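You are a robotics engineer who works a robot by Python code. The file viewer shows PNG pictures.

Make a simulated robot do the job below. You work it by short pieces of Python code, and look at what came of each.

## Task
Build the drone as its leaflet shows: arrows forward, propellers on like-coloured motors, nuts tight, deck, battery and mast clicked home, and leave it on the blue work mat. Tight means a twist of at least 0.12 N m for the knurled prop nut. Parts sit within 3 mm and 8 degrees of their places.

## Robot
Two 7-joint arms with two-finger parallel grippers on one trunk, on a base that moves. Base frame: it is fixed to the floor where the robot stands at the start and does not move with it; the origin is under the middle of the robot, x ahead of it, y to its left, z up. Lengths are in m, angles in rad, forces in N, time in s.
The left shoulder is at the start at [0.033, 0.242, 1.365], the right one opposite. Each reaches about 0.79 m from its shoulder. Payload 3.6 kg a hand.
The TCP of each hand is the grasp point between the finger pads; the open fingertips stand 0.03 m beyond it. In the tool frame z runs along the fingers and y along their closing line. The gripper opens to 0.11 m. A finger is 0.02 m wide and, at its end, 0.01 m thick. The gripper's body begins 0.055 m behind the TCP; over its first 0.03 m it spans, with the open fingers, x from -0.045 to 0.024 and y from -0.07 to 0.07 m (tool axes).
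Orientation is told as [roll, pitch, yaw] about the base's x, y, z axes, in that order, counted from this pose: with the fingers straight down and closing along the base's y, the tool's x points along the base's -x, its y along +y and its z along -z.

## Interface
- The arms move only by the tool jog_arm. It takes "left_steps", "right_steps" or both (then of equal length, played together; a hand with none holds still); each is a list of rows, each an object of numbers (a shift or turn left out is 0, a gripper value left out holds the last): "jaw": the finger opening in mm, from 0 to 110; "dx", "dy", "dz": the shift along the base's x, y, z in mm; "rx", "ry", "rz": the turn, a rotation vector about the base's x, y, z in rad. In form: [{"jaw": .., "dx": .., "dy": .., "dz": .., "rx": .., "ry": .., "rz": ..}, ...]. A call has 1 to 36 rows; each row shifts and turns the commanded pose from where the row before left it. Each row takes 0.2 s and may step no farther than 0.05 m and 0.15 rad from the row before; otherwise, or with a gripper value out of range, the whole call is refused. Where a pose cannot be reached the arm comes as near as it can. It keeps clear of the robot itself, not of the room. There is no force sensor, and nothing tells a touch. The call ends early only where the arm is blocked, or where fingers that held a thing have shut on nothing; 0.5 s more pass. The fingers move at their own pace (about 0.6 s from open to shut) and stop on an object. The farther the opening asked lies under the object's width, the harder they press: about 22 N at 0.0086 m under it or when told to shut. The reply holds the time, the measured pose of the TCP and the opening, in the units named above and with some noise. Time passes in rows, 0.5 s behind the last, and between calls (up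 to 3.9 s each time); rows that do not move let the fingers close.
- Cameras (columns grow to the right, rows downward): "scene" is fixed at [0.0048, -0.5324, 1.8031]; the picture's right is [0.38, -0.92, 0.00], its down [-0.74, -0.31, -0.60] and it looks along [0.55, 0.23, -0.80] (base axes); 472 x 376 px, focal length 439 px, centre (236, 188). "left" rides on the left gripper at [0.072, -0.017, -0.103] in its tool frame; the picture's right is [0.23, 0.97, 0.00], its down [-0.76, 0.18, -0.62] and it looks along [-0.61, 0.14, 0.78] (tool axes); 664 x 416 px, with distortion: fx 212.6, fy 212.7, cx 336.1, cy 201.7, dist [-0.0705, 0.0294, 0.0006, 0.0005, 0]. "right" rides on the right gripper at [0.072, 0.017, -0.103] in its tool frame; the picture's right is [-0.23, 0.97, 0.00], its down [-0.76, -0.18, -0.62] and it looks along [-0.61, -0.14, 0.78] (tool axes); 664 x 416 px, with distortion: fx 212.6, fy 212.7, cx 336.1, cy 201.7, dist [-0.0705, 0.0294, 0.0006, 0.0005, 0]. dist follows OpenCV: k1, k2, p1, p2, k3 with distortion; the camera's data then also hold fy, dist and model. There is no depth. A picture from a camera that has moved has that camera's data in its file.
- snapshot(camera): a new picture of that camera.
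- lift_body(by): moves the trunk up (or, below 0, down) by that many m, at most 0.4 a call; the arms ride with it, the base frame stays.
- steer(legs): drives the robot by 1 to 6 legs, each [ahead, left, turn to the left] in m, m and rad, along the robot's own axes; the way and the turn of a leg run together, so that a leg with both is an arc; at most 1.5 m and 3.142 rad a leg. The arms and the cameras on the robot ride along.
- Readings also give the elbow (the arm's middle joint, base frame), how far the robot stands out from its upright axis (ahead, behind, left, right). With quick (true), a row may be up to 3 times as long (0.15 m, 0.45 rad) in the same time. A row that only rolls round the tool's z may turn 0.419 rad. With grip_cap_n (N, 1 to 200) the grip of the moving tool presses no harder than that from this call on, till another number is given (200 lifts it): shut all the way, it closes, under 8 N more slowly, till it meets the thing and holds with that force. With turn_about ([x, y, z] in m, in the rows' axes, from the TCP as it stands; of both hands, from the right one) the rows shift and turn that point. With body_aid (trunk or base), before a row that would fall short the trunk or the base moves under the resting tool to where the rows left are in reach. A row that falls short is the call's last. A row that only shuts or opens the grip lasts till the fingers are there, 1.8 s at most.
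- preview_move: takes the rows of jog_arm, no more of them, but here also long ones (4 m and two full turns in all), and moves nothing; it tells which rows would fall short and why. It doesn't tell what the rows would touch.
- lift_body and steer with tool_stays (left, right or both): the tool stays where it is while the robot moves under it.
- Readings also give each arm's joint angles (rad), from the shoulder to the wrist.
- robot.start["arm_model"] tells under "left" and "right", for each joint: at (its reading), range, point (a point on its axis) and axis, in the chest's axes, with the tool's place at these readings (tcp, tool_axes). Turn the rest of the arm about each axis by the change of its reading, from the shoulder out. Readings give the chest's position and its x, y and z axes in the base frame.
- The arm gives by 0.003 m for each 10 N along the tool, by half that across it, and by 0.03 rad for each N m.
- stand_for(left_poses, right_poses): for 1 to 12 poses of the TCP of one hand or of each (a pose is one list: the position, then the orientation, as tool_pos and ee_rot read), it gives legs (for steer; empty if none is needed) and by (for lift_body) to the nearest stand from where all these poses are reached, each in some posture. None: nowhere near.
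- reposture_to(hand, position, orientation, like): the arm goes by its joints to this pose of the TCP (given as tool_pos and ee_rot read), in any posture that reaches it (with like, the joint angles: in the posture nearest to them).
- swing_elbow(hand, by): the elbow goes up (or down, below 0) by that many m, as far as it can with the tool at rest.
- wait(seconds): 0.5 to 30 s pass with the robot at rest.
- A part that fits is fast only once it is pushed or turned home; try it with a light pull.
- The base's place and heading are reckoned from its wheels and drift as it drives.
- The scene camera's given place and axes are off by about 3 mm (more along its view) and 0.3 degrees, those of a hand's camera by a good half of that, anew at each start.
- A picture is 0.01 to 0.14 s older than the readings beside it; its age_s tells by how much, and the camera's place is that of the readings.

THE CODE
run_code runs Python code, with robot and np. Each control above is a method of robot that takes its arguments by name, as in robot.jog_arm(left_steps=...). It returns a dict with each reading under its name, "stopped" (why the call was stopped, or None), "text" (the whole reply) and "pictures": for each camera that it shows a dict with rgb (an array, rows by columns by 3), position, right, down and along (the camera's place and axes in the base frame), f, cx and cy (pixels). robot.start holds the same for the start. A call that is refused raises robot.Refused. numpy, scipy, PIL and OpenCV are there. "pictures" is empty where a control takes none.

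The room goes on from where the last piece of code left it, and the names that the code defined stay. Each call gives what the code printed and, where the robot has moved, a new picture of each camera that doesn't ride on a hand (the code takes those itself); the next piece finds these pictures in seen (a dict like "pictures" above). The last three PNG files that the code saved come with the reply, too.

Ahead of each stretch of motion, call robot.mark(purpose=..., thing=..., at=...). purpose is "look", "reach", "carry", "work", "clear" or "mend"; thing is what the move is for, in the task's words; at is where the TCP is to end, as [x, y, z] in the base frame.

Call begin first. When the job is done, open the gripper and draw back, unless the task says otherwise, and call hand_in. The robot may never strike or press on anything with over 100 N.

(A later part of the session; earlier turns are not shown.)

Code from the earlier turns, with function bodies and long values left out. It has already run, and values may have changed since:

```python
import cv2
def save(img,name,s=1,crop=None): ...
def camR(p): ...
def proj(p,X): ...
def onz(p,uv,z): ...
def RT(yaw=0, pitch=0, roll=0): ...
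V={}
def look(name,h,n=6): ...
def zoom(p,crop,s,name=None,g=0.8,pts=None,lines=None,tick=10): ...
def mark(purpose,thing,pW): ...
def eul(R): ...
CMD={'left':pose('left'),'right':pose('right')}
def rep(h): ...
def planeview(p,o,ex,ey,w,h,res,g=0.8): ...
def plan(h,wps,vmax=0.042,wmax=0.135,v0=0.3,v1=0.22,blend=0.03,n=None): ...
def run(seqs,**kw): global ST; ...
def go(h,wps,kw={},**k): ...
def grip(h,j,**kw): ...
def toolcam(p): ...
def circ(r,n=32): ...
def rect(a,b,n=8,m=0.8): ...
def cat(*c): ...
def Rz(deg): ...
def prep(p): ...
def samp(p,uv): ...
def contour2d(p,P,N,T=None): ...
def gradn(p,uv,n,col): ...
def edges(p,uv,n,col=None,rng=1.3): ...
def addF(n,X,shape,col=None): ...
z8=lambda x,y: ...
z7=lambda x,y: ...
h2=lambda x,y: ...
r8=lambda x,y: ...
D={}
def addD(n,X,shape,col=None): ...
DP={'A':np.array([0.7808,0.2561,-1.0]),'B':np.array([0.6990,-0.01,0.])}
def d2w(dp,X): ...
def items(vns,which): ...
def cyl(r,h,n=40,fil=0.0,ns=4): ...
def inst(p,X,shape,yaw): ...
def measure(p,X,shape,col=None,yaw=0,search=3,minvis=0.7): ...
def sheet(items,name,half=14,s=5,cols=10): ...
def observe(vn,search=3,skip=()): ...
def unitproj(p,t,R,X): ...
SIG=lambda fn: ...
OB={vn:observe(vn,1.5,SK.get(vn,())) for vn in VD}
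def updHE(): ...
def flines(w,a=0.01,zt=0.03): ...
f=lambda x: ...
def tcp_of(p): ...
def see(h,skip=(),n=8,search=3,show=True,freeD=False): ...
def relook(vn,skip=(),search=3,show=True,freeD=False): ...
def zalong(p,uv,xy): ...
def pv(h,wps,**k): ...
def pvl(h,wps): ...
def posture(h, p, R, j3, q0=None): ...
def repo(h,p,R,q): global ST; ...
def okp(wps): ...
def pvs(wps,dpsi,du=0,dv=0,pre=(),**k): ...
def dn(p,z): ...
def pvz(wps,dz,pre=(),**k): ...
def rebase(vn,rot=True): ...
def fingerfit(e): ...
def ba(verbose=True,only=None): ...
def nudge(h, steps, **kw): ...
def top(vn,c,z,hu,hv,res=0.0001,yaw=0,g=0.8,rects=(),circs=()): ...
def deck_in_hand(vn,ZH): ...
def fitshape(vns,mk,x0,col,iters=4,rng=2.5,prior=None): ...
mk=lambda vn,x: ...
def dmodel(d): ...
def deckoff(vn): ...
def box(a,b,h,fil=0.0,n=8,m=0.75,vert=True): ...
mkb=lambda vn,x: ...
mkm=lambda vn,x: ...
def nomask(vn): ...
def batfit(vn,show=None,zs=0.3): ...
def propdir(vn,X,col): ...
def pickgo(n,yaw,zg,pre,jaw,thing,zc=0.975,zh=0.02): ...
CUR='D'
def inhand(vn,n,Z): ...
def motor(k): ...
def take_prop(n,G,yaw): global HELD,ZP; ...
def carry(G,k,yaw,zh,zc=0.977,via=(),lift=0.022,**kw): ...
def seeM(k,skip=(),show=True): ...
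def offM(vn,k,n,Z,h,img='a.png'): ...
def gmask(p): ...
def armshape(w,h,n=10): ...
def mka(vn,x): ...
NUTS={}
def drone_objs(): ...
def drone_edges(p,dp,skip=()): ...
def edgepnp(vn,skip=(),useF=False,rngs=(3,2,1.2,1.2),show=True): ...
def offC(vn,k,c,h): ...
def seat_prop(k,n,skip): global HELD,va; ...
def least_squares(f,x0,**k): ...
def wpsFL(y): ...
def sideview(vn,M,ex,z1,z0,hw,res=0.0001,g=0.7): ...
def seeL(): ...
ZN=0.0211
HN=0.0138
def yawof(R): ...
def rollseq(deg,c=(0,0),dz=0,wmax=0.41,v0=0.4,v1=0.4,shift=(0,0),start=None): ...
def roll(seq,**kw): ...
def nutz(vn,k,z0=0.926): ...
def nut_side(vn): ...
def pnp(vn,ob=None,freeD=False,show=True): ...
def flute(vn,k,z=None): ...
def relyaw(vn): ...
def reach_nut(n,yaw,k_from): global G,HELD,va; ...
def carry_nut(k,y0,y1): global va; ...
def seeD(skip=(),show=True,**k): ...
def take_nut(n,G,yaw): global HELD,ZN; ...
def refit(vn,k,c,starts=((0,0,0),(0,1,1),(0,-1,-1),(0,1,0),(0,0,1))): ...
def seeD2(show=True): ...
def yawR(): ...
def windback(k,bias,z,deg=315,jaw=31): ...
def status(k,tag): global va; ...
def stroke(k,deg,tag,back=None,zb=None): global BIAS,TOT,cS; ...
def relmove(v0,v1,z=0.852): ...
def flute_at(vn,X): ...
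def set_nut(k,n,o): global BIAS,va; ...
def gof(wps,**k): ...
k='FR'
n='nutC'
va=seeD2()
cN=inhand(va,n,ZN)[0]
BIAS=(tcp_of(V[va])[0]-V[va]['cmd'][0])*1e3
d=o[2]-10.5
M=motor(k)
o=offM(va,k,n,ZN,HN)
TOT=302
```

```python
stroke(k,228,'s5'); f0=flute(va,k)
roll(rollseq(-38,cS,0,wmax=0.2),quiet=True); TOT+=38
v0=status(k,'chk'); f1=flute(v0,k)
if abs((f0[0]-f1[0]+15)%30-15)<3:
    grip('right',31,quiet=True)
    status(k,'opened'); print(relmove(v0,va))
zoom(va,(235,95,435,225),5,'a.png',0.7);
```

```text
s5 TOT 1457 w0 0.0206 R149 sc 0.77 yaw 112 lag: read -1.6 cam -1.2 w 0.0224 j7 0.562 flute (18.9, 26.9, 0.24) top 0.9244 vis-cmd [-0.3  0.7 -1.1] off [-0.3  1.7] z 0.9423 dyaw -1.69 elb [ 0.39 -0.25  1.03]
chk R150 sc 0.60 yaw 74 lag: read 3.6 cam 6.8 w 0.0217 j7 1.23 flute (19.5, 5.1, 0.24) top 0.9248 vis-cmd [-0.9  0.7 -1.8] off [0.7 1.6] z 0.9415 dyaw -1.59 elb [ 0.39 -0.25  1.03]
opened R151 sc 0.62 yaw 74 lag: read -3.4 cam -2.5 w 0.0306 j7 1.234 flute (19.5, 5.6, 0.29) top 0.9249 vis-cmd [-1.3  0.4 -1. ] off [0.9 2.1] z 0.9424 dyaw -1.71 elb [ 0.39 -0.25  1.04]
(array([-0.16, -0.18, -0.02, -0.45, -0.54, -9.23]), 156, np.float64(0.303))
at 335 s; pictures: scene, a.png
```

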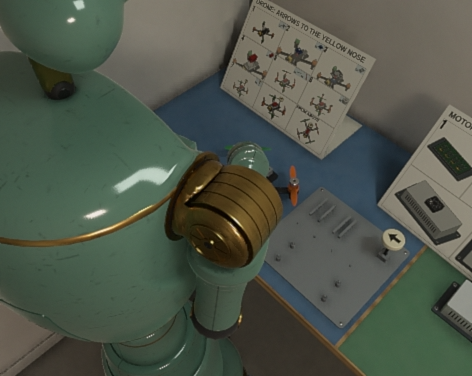

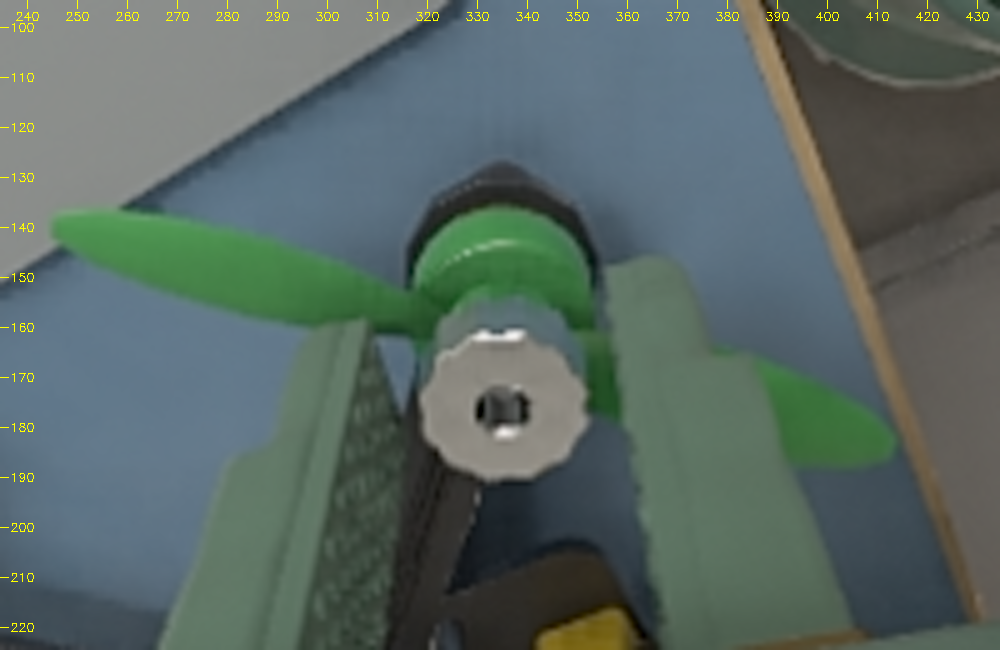

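```python
NUTS['FR']=1; HELD=[]; vFRend=va
MX=np.array([0.811,-0.373,0.944])
c=[]
for vn,p in V.items():
    if p.get('hand') not in('left','right'): continue
    try:
        P=np.array([MX,[MX[0],MX[1],0.87]]); uv=proj(p,P); zc=((P-p['position'])@camR(p))[:,2]
    except Exception as e: continue
    ins=(uv[:,0]>0)&(uv[:,0]<664)&(uv[:,1]>0)&(uv[:,1]<416)&(zc>0.01)
    if ins.any() and np.linalg.norm(MX-p['position'])<0.33: c.append((vn,round(float(np.linalg.norm(MX-p['position'])),3),uv.round(0).tolist(),len(OB.get(vn,[]))))
for x in c: print(x)
```

```text
('R27', 0.076, [[307.0, 78.0], [321.0, 59.0]], 3)
('R28', 0.057, [[301.0, 105.0], [320.0, 69.0]], 3)
('R42', 0.178, [[52.0, 221.0], [155.0, 155.0]], 3)
('R43', 0.17, [[-1.0, 256.0], [140.0, 169.0]], 2)
('R59', 0.224, [[-34.0, 240.0], [109.0, 170.0]], 3)
('R60', 0.217, [[-156.0, 284.0], [84.0, 182.0]], 2)
('R66', 0.214, [[665.0, 264.0], [546.0, 186.0]], 1)
('R67', 0.209, [[756.0, 316.0], [567.0, 204.0]], 1)
('R68', 0.211, [[767.0, 319.0], [570.0, 205.0]], 0)
('R101', 0.067, [[282.0, 34.0], [311.0, 35.0]], 1)
('R102', 0.05, [[263.0, 37.0], [307.0, 36.0]], 0)
('R109', 0.313, [[-101.0, 238.0], [61.0, 178.0]], 1)
('R111', 0.312, [[-105.0, 242.0], [61.0, 180.0]], 1)
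('R113', 0.313, [[-89.0, 238.0], [65.0, 179.0]], 1)
('R118', 0.144, [[1693.0, -290.0], [591.0, 17.0]], 2)
('R119', 0.136, [[6630.0, -1440.0], [646.0, 9.0]], 1)
at 335 s; pictures: none, as the robot has not moved
```

```python
print([x[0] for x in c])
mk=lambda vn,x:cyl(x[3]*1e-3,x[4]*1e-3,60,fil=x[5]*1e-3,ns=0)(V[vn],np.array(x[:3])*1e-3,0)
vs=['R27','R28','R42','R43','R101','R136','R121']
x,r,sd=fitshape(vs,mk,[811,-373,944,24.5,12,3],None,iters=8,rng=5,prior=[10,10,10,5,5,2]); print(x,r,sd); XM=x
for vn in ['R27','R28','R101','R102']:
    y=fitshape([vn],lambda v,y:mk(v,np.r_[y,x[2:]]),x[:2],None,iters=6,rng=5); print(vn,y)
ims=[top(vn,x[:2]*1e-3,x[2]*1e-3,0.03,0.03,0.00012,circs=[(0,0,x[3]*1e-3)]) for vn in ['R27','R28','R101']]
save(np.concatenate(ims,1),'a.png')
ims=[]
for vn in ['R42','R43','R118','R121','R16']:
    d=x[:3]*1e-3-V[vn]['position']; d[2]=0; d/=np.linalg.norm(d); ims.append(sideview(vn,x[:3]*1e-3,np.array([d[1],-d[0],0]),0.97,0.845,0.03,0.0002))
save(np.concatenate(ims,1),'b.png')
save(np.concatenate([top(vn,x[:2]*1e-3,0.87,0.02,0.02,0.0001) for vn in ['R42','R118','R136','R67']],1),'c.png')
```

```text
['R27', 'R28', 'R42', 'R43', 'R59', 'R60', 'R66', 'R67', 'R68', 'R101', 'R102', 'R109', 'R111', 'R113', 'R118', 'R119']
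[ 809.3351 -372.0373  943.6131   24.2917   11.6069   -0.5177] 0.25 [0.027 0.03  0.099 0.072 0.093 0.33 ]
R27 (array([ 809.3854, -371.9696]), 0.15, array([0.024, 0.036]))
R28 (array([ 809.157 , -372.1853]), 0.23, array([0.033, 0.033]))
R101 (array([ 809.252 , -371.9831]), 0.23, array([0.036, 0.048]))
R102 (array([ 809.4963, -371.0358]), 0.21, array([0.048, 0.081]))
at 335 s; pictures: a.png, b.png, c.png
```

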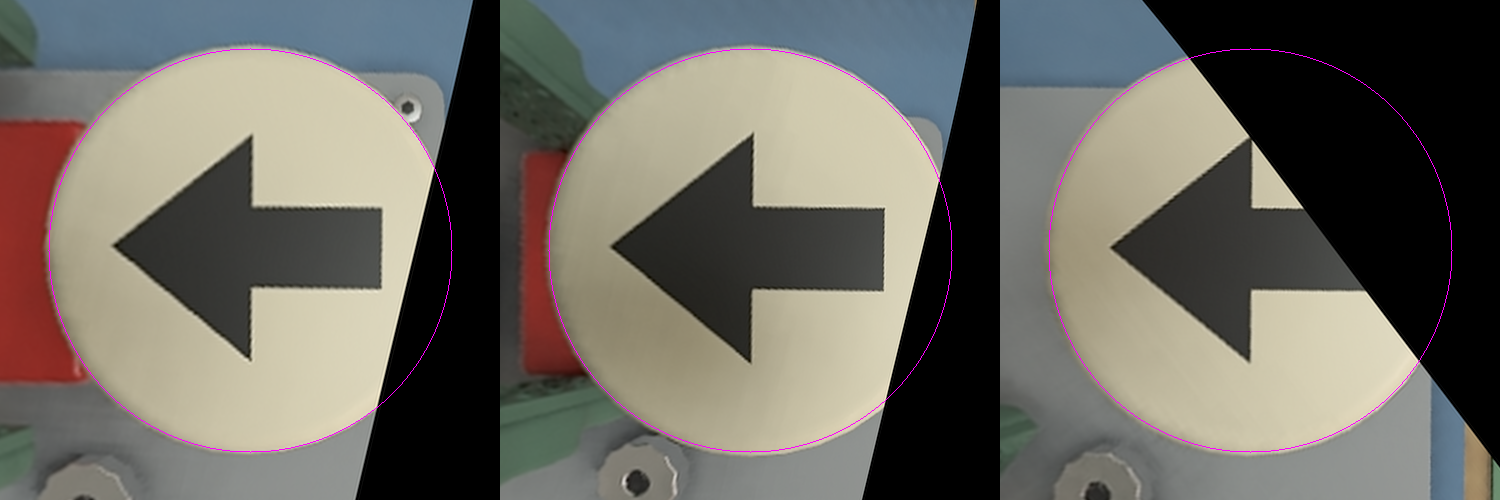

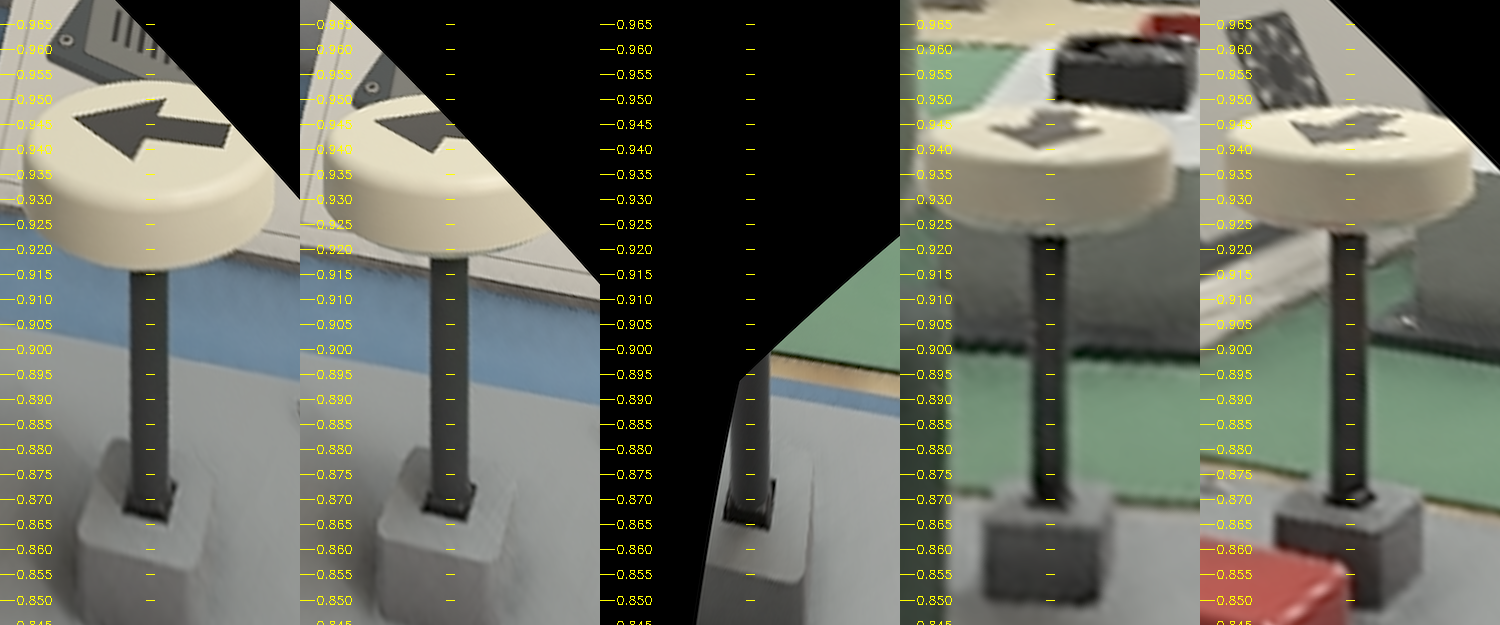

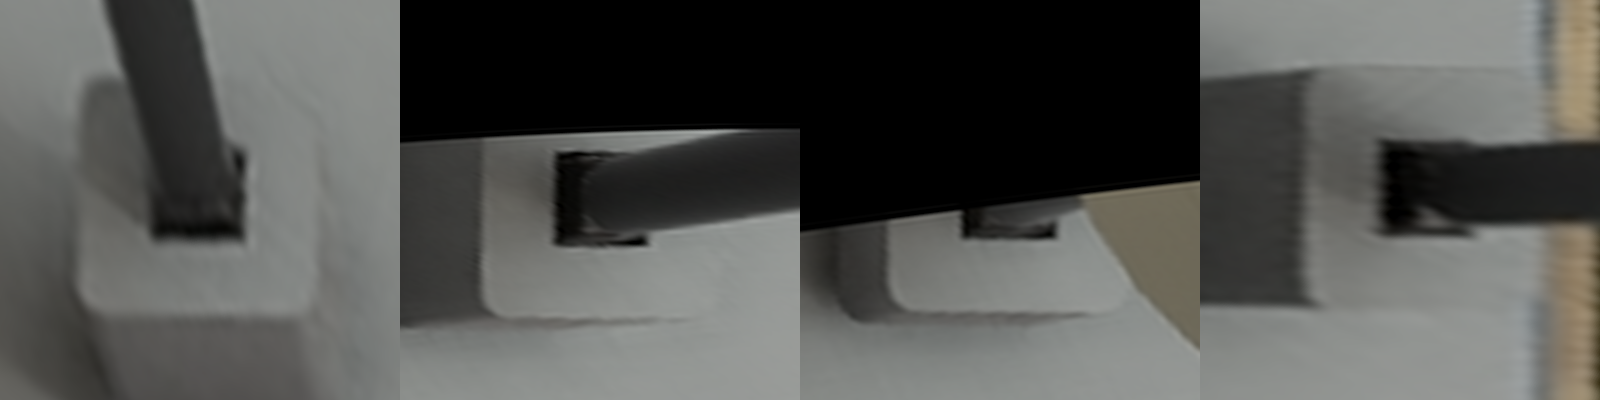

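```python
vl0=seeL()
PH_,RH_=CMD['left']; zl=RH_[:,2]
park=np.array([0.537,0.153,0.939])
wp=[(PH_-0.03*zl-[0,0,0.008],RH_),(park,RH_)]
print(pv('left',wp))
mark('clear','drone frame',park)
grip('left',44)
go('left',wp,vmax=0.025,v0=0.25,blend=0.012)
vl=see('left',list(D),show=False)
save(V[vl]['rgb'][::-1,::-1],'a.png',2)
va=seeD2(); print(relmove(vFRend,va))
```

```text
(6, 'every row is in reach')
1 rows left t=335.6 stop None p [0.6057 0.0896 0.8938] err mm [0.7 0.2 2.8] rot err mrad [-4.3  0.8  4.1] w 0.0442
   q [-0.272, 0.262, -0.374, 1.833, 1.297, -0.799, -0.953] elbow [0.205 0.251 1.049] chest z 1.3445
7 rows left t=337.3 stop None p [0.5379 0.1518 0.9412] err mm [ 0.9 -1.2  2.2] rot err mrad [-3.5  2.9  2.4] w 0.0442
   q [-0.501, 0.51, -0.222, 2.114, 1.468, -0.791, -0.944] elbow [0.14  0.313 1.092] chest z 1.3437
R152 edge d [-0.1  1.2 -0.7  0.   0.2  0. ] sd [0.3  0.29 0.4 ] drone [ 0.7029 -0.012  -1.6324] {'nose': (3, 0.31), 'bFR': (19, 0.06), 'aFR': (1, 0.69), 'bRR': (23, 0.37), 'aRR': (16, 0.47)} []
(array([ 0.05,  0.22, -0.06,  0.34,  0.09,  0.65]), 145, np.float64(0.148))
at 337 s; pictures: scene, a.png
```

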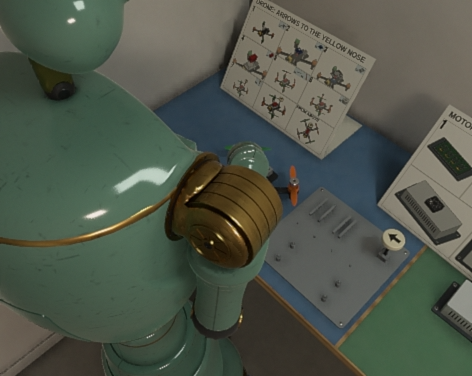

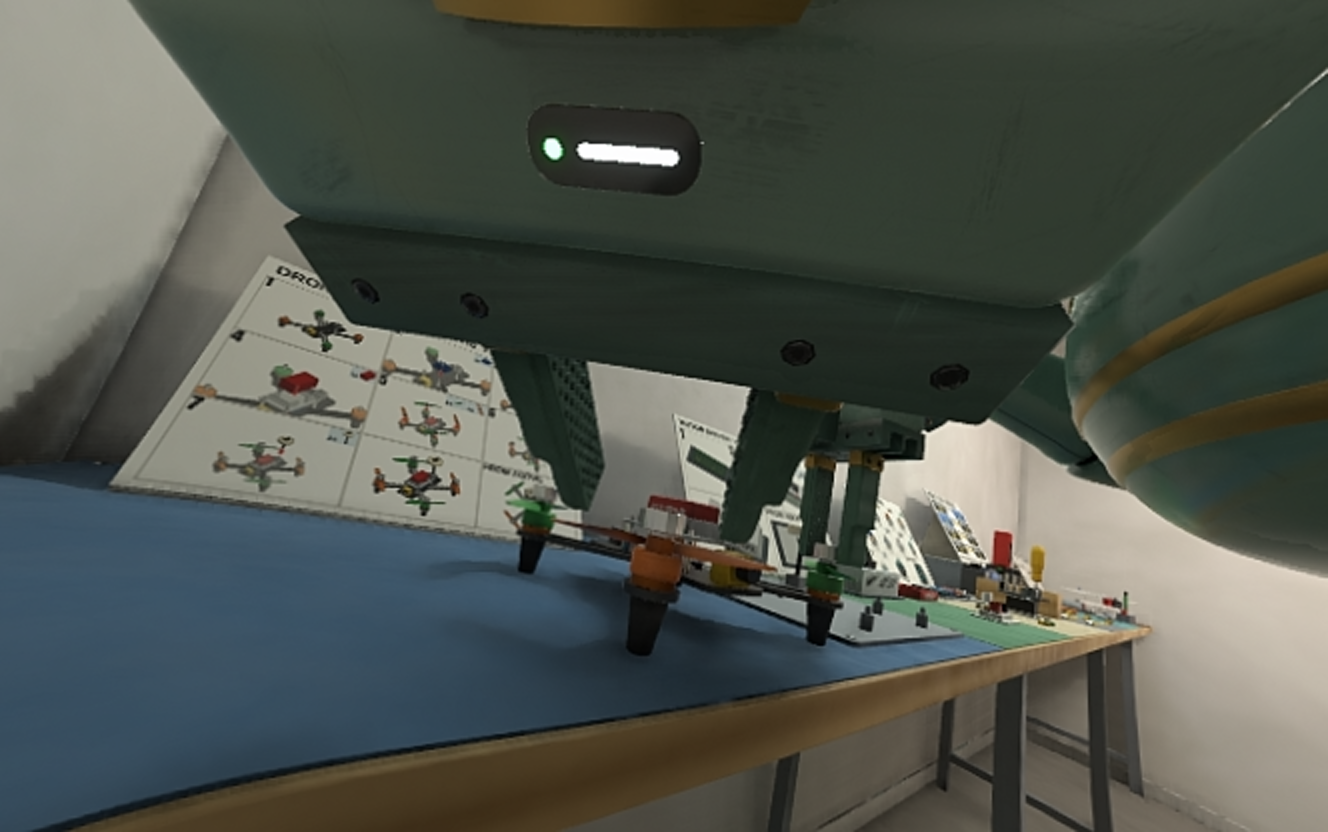

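```python
rebase(va,False)
MX=np.array([0.8094,-0.3721,0.9438]); GM=np.array([MX[0],MX[1],0.9365]); YM=89.6
ps=look('S_m','scene',3); print('leaflet 2 bottom edge',onz(ps,np.array([[395.,193.],[430.,245.],[471.,280.]]),0.85))
p0=CMD['right'][0]
wp=[((p0[0],p0[1],0.978),None,31),((0.74,-0.27,0.998),RT(85),68),((MX[0],MX[1],0.998),RT(YM),68),((MX[0],MX[1],0.98),)]
print(pv('right',wp))
mark('reach','mast',GM)
go('right',wp,blend=0.022,kw=dict(grip_cap_n=200))
va=see('right',list(D))
y=fitshape([va],lambda v,y:mk(v,np.r_[y,XM[3:]]),XM[:3],None,iters=8,rng=6,prior=[5,5,1]); print(y)
zoom(va,(0,0,664,416),2,'a.png',0.8,pts=mk(va,np.r_[y[0],XM[3:]])[0]);
```

```text
leaflet 2 bottom edge [[ 1.0042 -0.2843  0.85  ]
 [ 0.9316 -0.4344  0.85  ]
 [ 0.9183 -0.551   0.85  ]]
(12, 'every row is in reach')
12 rows right t=341.2 stop None p [ 0.8077 -0.3714  0.9806] err mm [-1.7  0.7  0.6] rot err mrad [ 6.  -4.1 -4.7] w 0.0677
   q [0.232, 0.538, 0.175, 1.689, 2.658, 2.536, 0.733] elbow [ 0.534 -0.403  1.09 ] chest z 1.3446
  tcp [ 0.8099 -0.3728  0.9809] vis-cmd [ 0.5 -0.7  0.9] [ 7.2 -2.3 -3.2] 
(array([ 810.5762, -371.9993,  944.8774]), 0.11, array([0.066, 0.12 , 0.213]))
at 341 s; pictures: scene, a.png
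```

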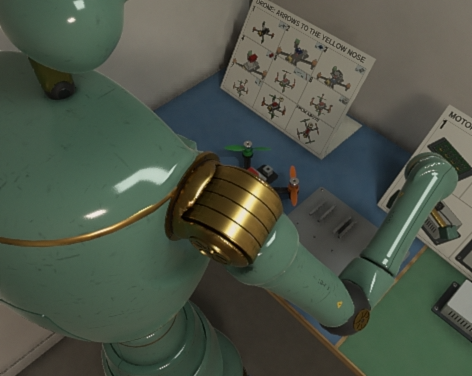

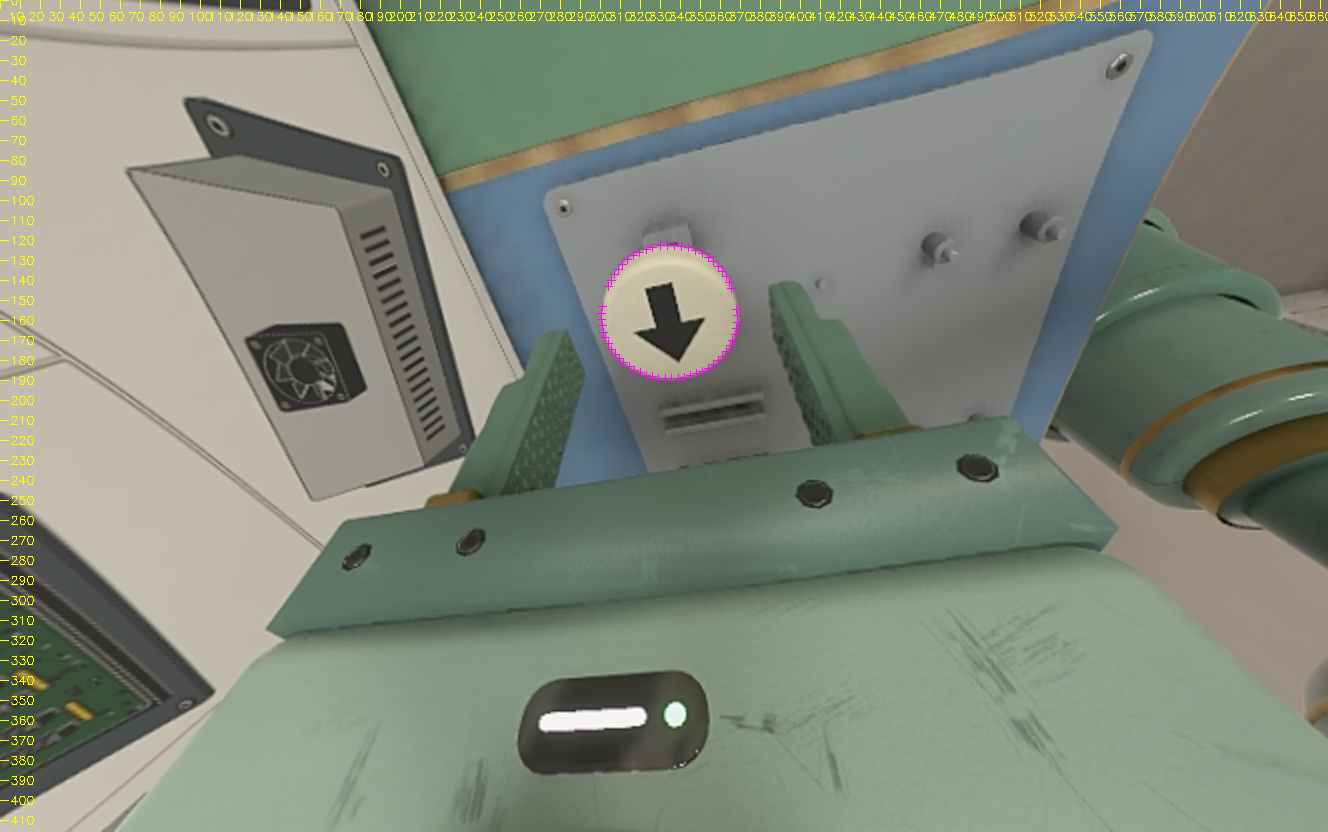

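```python
t=tcp_of(V[va])[0]; ttrue=t-(y[0]*1e-3-MX); e=ttrue-CMD['right'][0]; print(e*1e3)
CMD['right']=(CMD['right'][0]+0.7*e,CMD['right'][1])
go('right',[(GM,RT(YM),60)],vmax=0.018,kw=dict(quiet=True))
vm0=see('right',list(D),show=False)
y0=fitshape([vm0],lambda v,y:mk(v,np.r_[y,XM[3:]]),XM[:3],None,iters=8,rng=6,prior=[5,5,2]); rel=y[0]-tcp_of(V[vm0])[0]*1e3; print(y0,rel)
assert abs(rel[0])<1.5 and abs(rel[1])<2.5
grip('right',38)
vm1=see('right',list(D),show=False)
y1=fitshape([nomask(vm1)],lambda v,y:mk(vm1,np.r_[y,XM[3:]]),XM[:3],None,iters=8,rng=6,prior=[5,5,2]); print(y1,y1[0]-tcp_of(V[vm1])[0]*1e3)
zoom(vm0,(200,60,480,290),4,'a.png',0.8); zoom(vm1,(200,60,480,290),4,'b.png',0.8);
```

```text
[-0.6392 -0.7769 -0.2169]
(array([ 809.8472, -372.8463,  945.3416]), 0.14, array([0.069, 0.126, 0.207])) [-0.3676  1.4575  7.7605]
1 rows right t=343.1 stop None p [ 0.8108 -0.3718  0.9385] err mm [1.4 0.3 2. ] rot err mrad [ 9.  -2.1 -4.7] w 0.0487
   q [0.243, 0.372, 0.284, 1.587, 2.548, 2.398, 0.661] elbow [ 0.527 -0.36   1.067] chest z 1.3444
(array([ 811.1865, -373.0964,  944.8846]), 0.17, array([0.066, 0.117, 0.153])) [-0.1869  0.6681  7.4849]
at 343 s; pictures: scene, a.png, b.png
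```

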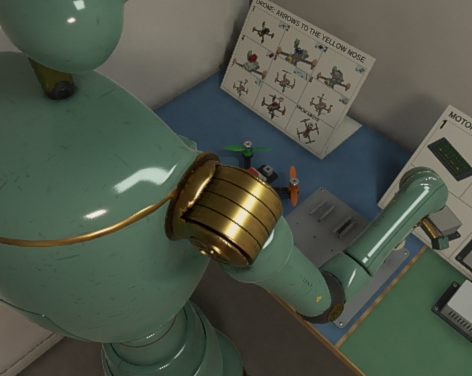

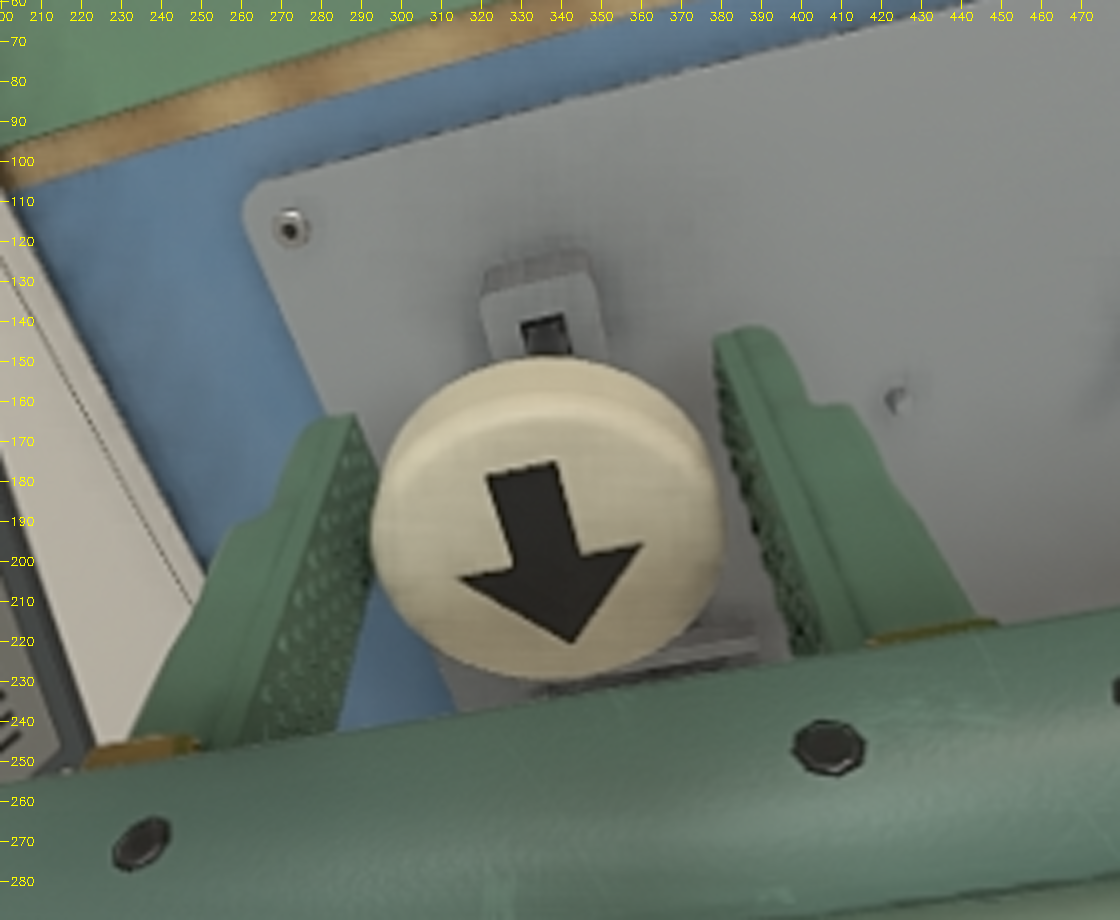

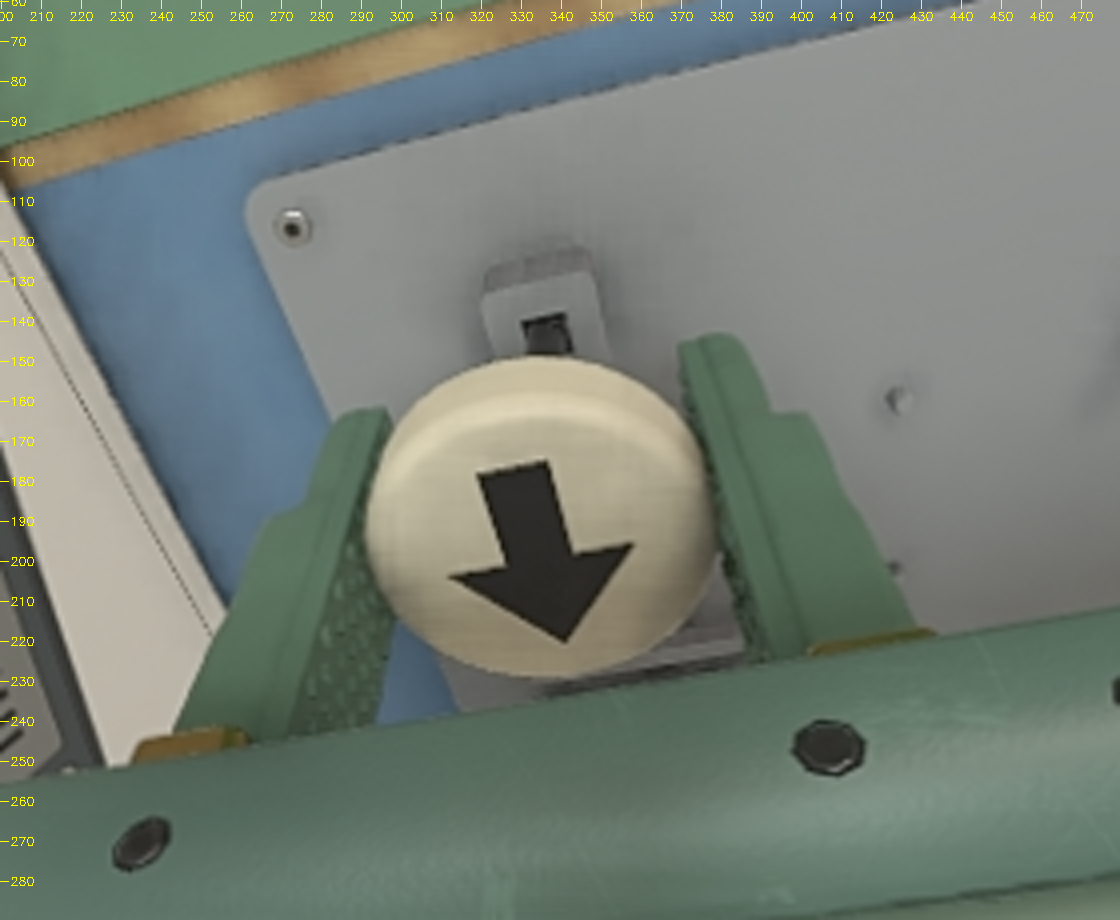

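```python
DP[CUR][2]=-1.8
sock=lambda:d2w(DP[CUR],D['sock']['X'])
S=sock(); ZM=-0.0075; LM=0.0893
HELD=[np.r_[circ(.0255)[0]+[0,0,ZM],circ(.0255)[0]+[0,0,ZM+.015]],np.r_[rect(.0045,.0045,3,1)[0]+[0,0,ZM+.015],rect(.0045,.0045,3,1)[0]+[0,0,ZM+LM]]]
p0=CMD['right'][0]; Y2=178.3
wp=[((p0[0],p0[1],0.965),),((p0[0],p0[1],1.03),RT(YM+12)),((S[0],S[1],1.03),RT(Y2)),((S[0],S[1],0.992),)]
seq0=[(p0+[0,0,d],CMD['right'][1],None) for d in (0.004,0.012,0.026)]
c0=CMD['right']; CMD['right']=seq0[-1][:2]; seq=seq0+plan('right',wp[1:],v0=0.6,blend=0.03); CMD['right']=c0
print(np.array([s[0] for s in seq]).round(3))
mark('carry','mast',[S[0],S[1],0.967])
run({'right':seq})
va=seeD2()
zoom(va,(0,0,664,416),2,'a.png',0.7,pts=V[va]['es']); zoom(va,(300,105,370,165),14,'b.png',0.6);
vl=see('left',list(D),show=False); save(V[vl]['rgb'][::-1,::-1],'c.png',5,(240,160,460,340))
```

```text
[[ 0.809 -0.372  0.94 ]
 [ 0.809 -0.372  0.948]
 [ 0.809 -0.372  0.962]
 [ 0.809 -0.372  0.986]
 [ 0.809 -0.367  1.02 ]
 [ 0.807 -0.343  1.03 ]
 [ 0.804 -0.309  1.03 ]
 [ 0.802 -0.275  1.03 ]
 [ 0.799 -0.241  1.03 ]
 [ 0.796 -0.207  1.03 ]
 [ 0.794 -0.173  1.03 ]
 [ 0.791 -0.139  1.03 ]
 [ 0.788 -0.105  1.03 ]
 [ 0.786 -0.071  1.03 ]
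 [ 0.783 -0.037  1.03 ]
 [ 0.781 -0.016  1.021]
 [ 0.781 -0.014  1.001]
 [ 0.781 -0.014  0.992]]
18 rows right t=347.3 stop None p [ 0.7806 -0.0155  0.9909] err mm [-0.5 -1.  -1.1] rot err mrad [-0.9  4.  -2.8] w 0.0487
   q [0.653, 0.117, -0.649, 1.534, 2.597, 2.545, -0.033] elbow [ 0.611 -0.232  1.103] chest z 1.3442
R156 edge d [ 0.2  1.7 -0.4  0.1 -0.  -0.1] sd [0.25 0.29 0.42] drone [ 0.7029 -0.012  -1.7781] {'sock': (15, 0.15), 'bRL': (16, 0.12), 'aRL': (9, 0.09), 'bRR': (21, 0.15), 'aRR': (13, 0.04)} []
at 347 s; pictures: scene, a.png, b.png, c.png
```

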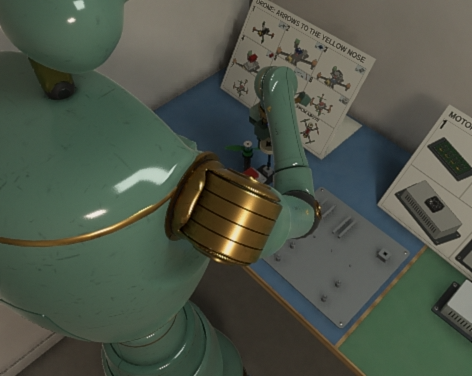

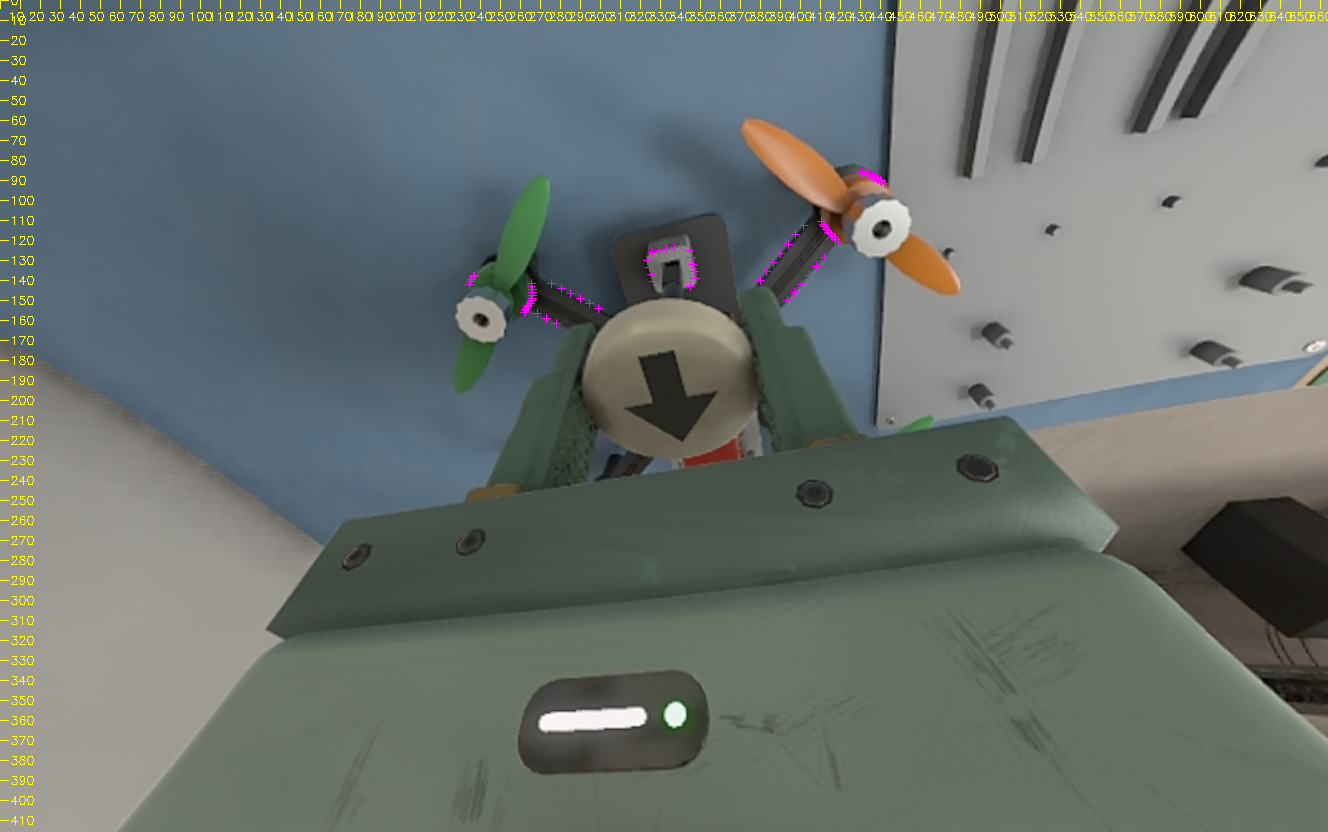

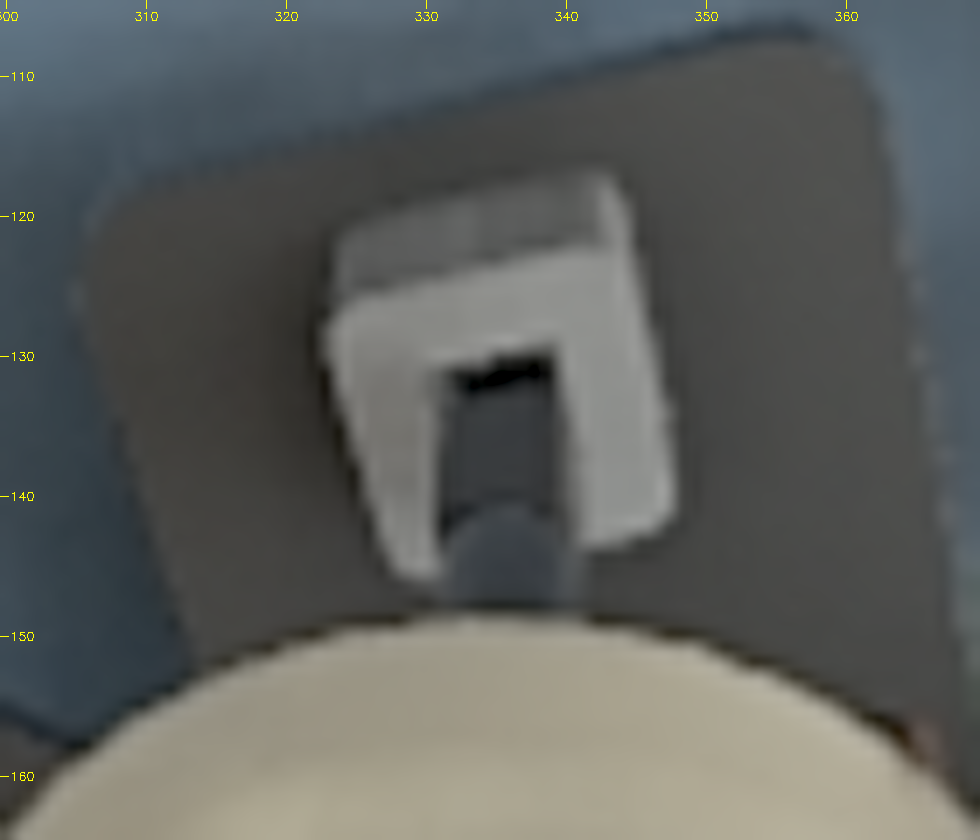

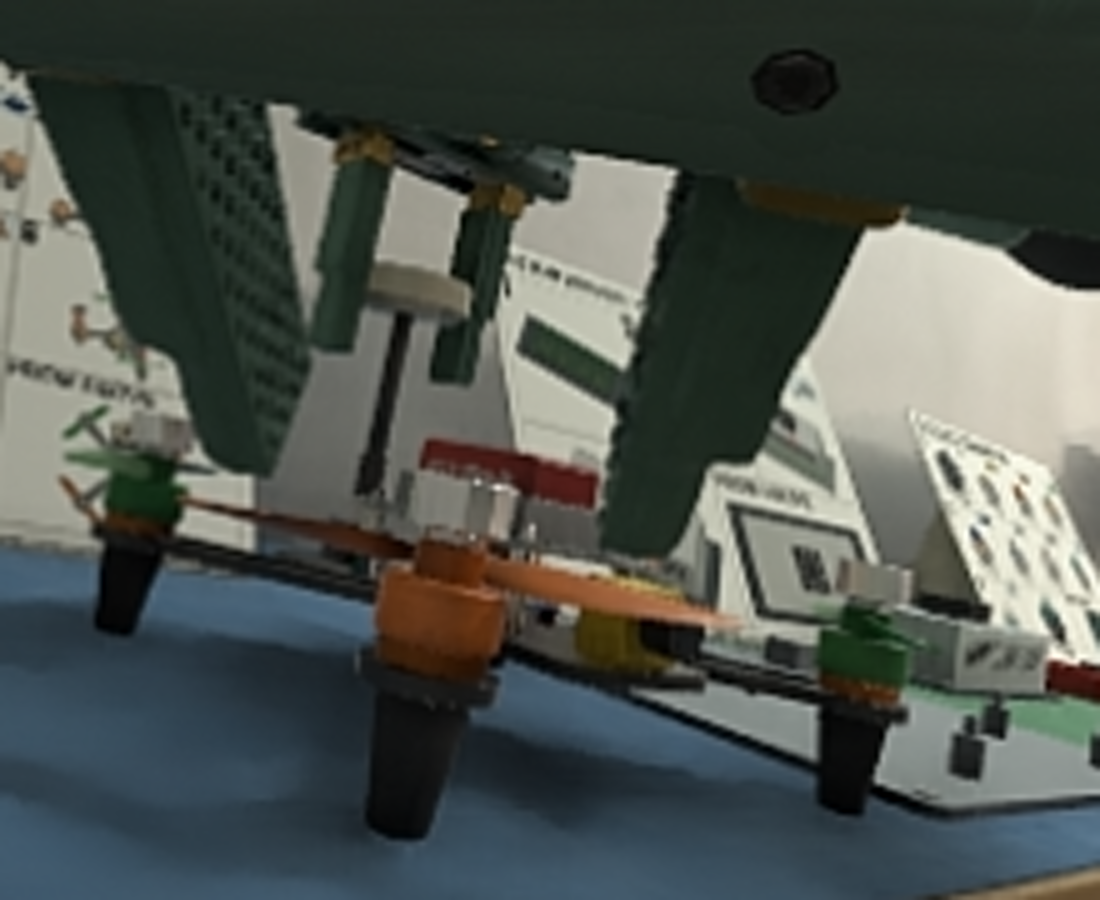

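```python
edgepnp(vl,skip=['bat','deck','sock','bRR','aRR','aFR','aRL','aFL','nose'])
S=sock(); d=S-V[vl]['position']; d[2]=0; d/=np.linalg.norm(d); exL=np.array([d[1],-d[0],0])
save(sideview(vl,S,exL,1.01,0.88,0.035,0.00015),'c.png')
t,R=tcp_of(V[va]); print('tcp',t,'vis-cmd',(t-CMD['right'][0])*1e3,'S',S,'tilt',R[:,2]*1e3)
q=toolcam(nomask(va)); q1=toolcam(nomask(vm1))
# foot in the tool frame: profiles
def prof(q,P): return samp(q,proj(q,P)).mean(1)
xs=np.arange(0,8,0.25); zf=ZM+LM
print('near bottom edge, x mm:',[(x,int(v)) for x,v in zip(xs,np.mean([prof(q,np.c_[xs*1e-3,0*xs+y,0*xs+zf]) for y in (-.001,0,.001,.002)],0))])
ys=np.arange(-7,8,0.5)
for z in (zf-0.006,zf-0.011): print('sides',[(float(x),int(v)) for x,v in zip(ys,prof(q,np.c_[0*ys+.0035,ys*1e-3,0*ys+z]))])
# tray socket in the tool frame at the grip
zs=ZM+(MX[2]-0.870)
ims=[planeview(q1,[.015,-.015,zs],[0,1,0],[-1,0,0],.03,.03,0.00006,0.6),planeview(q,[.015,-.015,zf],[0,1,0],[-1,0,0],.03,.03,0.00006,0.6)]
ims=[np.ascontiguousarray(i.astype(np.uint8)) for i in ims]
for i in ims: cv2.rectangle(i,(250-67,250-67),(250+67,250+67),(0,255,255),1)
ims.append(top(va,S,S[2],0.015,0.015,0.00006,DP[CUR][2],0.6,rects=[(0.0043,0.0043)]))
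save(np.concatenate([i[:500,:500] for i in ims],1),'a.png')
yh=fitshape([nomask(va)],lambda v,y:mk(va,np.r_[y,XM[3:]]),(t+[0,0,.0075])*1e3,None,iters=8,rng=4,prior=[5,5,2]); print('disc in hand',R.T@(yh[0]-t*1e3),yh[1:], tcp_of(V[vm1])[1].T@(y1[0]-tcp_of(V[vm1])[0]*1e3))
```

```text
L38 edge d [-0.3 -0.  -0.3  0.1  0.  -0. ] sd [1.18 1.18 0.59] drone [ 0.7029 -0.012  -1.7898] {'bFR': (8, 0.87), 'bFL': (8, 0.16), 'bRL': (8, 0.52)} []
tcp [ 0.783  -0.0145  0.9911] vis-cmd [ 1.9453  0.0109 -0.9181] S [ 0.7811 -0.0144  0.9003] tilt [  -3.1614   -0.376  -999.9949]
near bottom edge, x mm: [(np.float64(0.0), 22), (np.float64(0.25), 22), (np.float64(0.5), 22), (np.float64(0.75), 22), (np.float64(1.0), 22), (np.float64(1.25), 23), (np.float64(1.5), 23), (np.float64(1.75), 23), (np.float64(2.0), 23), (np.float64(2.25), 22), (np.float64(2.5), 21), (np.float64(2.75), 19), (np.float64(3.0), 17), (np.float64(3.25), 13), (np.float64(3.5), 9), (np.float64(3.75), 6), (np.float64(4.0), 4), (np.float64(4.25), 3), (np.float64(4.5), 6), (np.float64(4.75), 11), (np.float64(5.0), 19), (np.float64(5.25), 30), (np.float64(5.5), 45), (np.float64(5.75), 62), (np.float64(6.0), 77), (np.float64(6.25), 88), (np.float64(6.5), 95), (np.float64(6.75), 97), (np.float64(7.0), 97), (np.float64(7.25), 95), (np.float64(7.5), 94), (np.float64(7.75), 93)]
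sides [(-7.0, 67), (-6.5, 68), (-6.0, 67), (-5.5, 67), (-5.0, 66), (-4.5, 67), (-4.0, 69), (-3.5, 63), (-3.0, 47), (-2.5, 33), (-2.0, 25), (-1.5, 22), (-1.0, 22), (-0.5, 23), (0.0, 23), (0.5, 23), (1.0, 23), (1.5, 22), (2.0, 22), (2.5, 22), (3.0, 21), (3.5, 20), (4.0, 22), (4.5, 32), (5.0, 51), (5.5, 74), (6.0, 92), (6.5, 98), (7.0, 97), (7.5, 96)]
sides [(-7.0, 55), (-6.5, 66), (-6.0, 67), (-5.5, 66), (-5.0, 65), (-4.5, 66), (-4.0, 69), (-3.5, 65), (-3.0, 45), (-2.5, 27), (-2.0, 22), (-1.5, 22), (-1.0, 22), (-0.5, 22), (0.0, 22), (0.5, 22), (1.0, 22), (1.5, 23), (2.0, 23), (2.5, 22), (3.0, 21), (3.5, 21), (4.0, 23), (4.5, 30), (5.0, 44), (5.5, 65), (6.0, 84), (6.5, 94), (7.0, 96), (7.5, 95)]
disc in hand [-0.515   0.1312 -7.8318] (0.2, array([0.132, 0.072, 0.171])) [-0.7263  0.1873 -7.4795]
at 347 s; pictures: c.png, a.png
```

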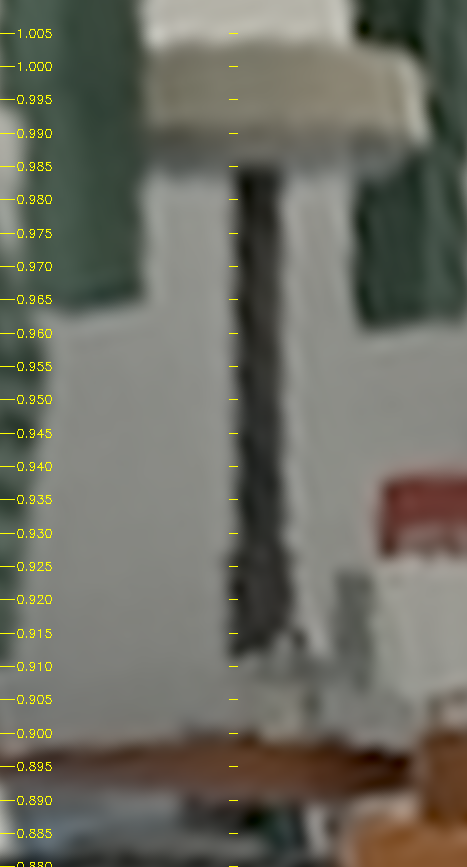

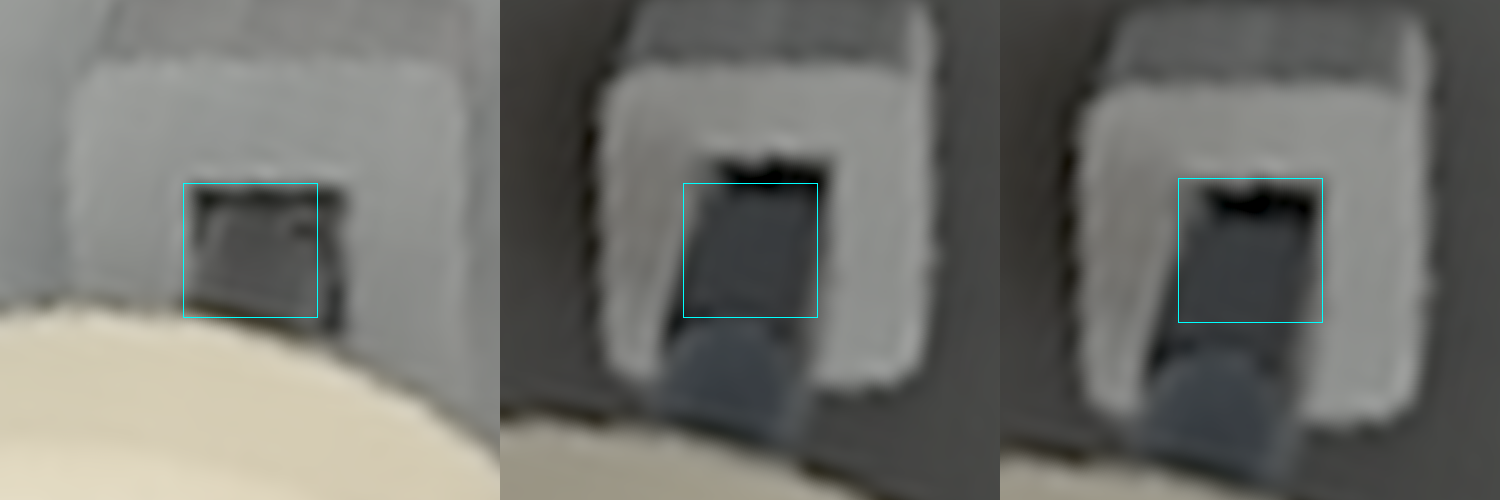

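```python
cF=np.array([-0.00072,0.001,ZM+LM])
def sockfit(vn):
    p=V[vn]; q=nomask(vn); S=sock(); yaw=DP[CUR][2]; Rw=Rz(yaw)
    def edge(P0,dirn,lo,hi,along,al):
        s=np.arange(lo,hi,0.00005); pr=np.mean([samp(q,proj(q,S+(P0+a*along+s[:,None]*dirn)@Rw.T)).mean(1) for a in al],0)
        g=np.gradient(np.sqrt(np.maximum(pr,0)+8)); i=np.abs(g).argmax(); w=np.abs(g)*(np.abs(s-s[i])<0.0008); return (s*w).sum()/w.sum()*1e3
    ex,ey=np.eye(3)[:2]; Z=np.zeros(3); al=np.linspace(-.005,.005,7)
    return dict(back=edge(Z,ex,.008,.0125,ey,al),left=edge(Z,ey,.008,.0125,ex,al),right=edge(Z,ey,-.0125,-.008,ex,al),hole=edge(Z,ex,.002,.0065,ey,np.linspace(-.0025,.0025,5)))
def offS(vn):
    t,R=tcp_of(V[vn]); o=(sock()-t-R@cF)*1e3; sf=sockfit(vn)
    print(vn,'tcp',t,'vis-cmd',((t-V[vn]['cmd'][0])*1e3).round(1),'hole-foot',o[:2].round(2),'foot over top %.2f'%-o[2],{a:round(float(b),2) for a,b in sf.items()},'yaw rel %.2f'%(yawof(R)%360-180-DP[CUR][2]))
    return o
o=offS(va)
print(D['sock']['shape'][0].max(0)*1e3 if not callable(D['sock']['shape']) else '')
dz=o[2]+2.2
nudge('right',[(o[0]*.4,o[1]*.4,dz*.35),(o[0]*.4,o[1]*.4,dz*.45),(o[0]*.1,o[1]*.1,dz*.2)],quiet=True)
va=seeD2(); o=offS(va)
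def mastview(vn,name='a.png'):
    q=toolcam(nomask(vn)); i=np.ascontiguousarray(planeview(q,[.015+cF[0],-.015+cF[1],cF[2]],[0,1,0],[-1,0,0],.03,.03,0.00006,0.6).astype(np.uint8)); cv2.rectangle(i,(250-67,250-67),(250+67,250+67),(0,255,255),1)
    S=sock(); save(np.concatenate([i[:500,:500],top(vn,S,S[2],0.015,0.015,0.00006,DP[CUR][2],0.6,rects=[(0.0043,0.0043)])[:500,:500]],1),name)
mastview(va)
```

```text
R156 tcp [ 0.783  -0.0145  0.9911] vis-cmd [ 1.9  0.  -0.9] hole-foot [-0.93  1.03] foot over top 8.94 {'back': 9.96, 'left': 10.26, 'right': -10.55, 'hole': 3.94} yaw rel -0.06
[9.9 9.9 0. ]
R157 edge d [-0.5  1.  -0.4  0.   0.  -0.1] sd [0.25 0.29 0.4 ] drone [ 0.7029 -0.012  -1.6467] {'sock': (14, 0.22), 'bRL': (18, 0.13), 'aRL': (9, 0.08), 'bRR': (20, 0.21), 'aRR': (12, 0.06)} []
R157 tcp [ 0.7831 -0.013   0.9855] vis-cmd [2.8 0.5 0.3] hole-foot [-0.94 -0.18] foot over top 3.39 {'back': 9.99, 'left': 10.27, 'right': -10.46, 'hole': 4.22} yaw rel -0.16
at 348 s; pictures: scene, a.png
```

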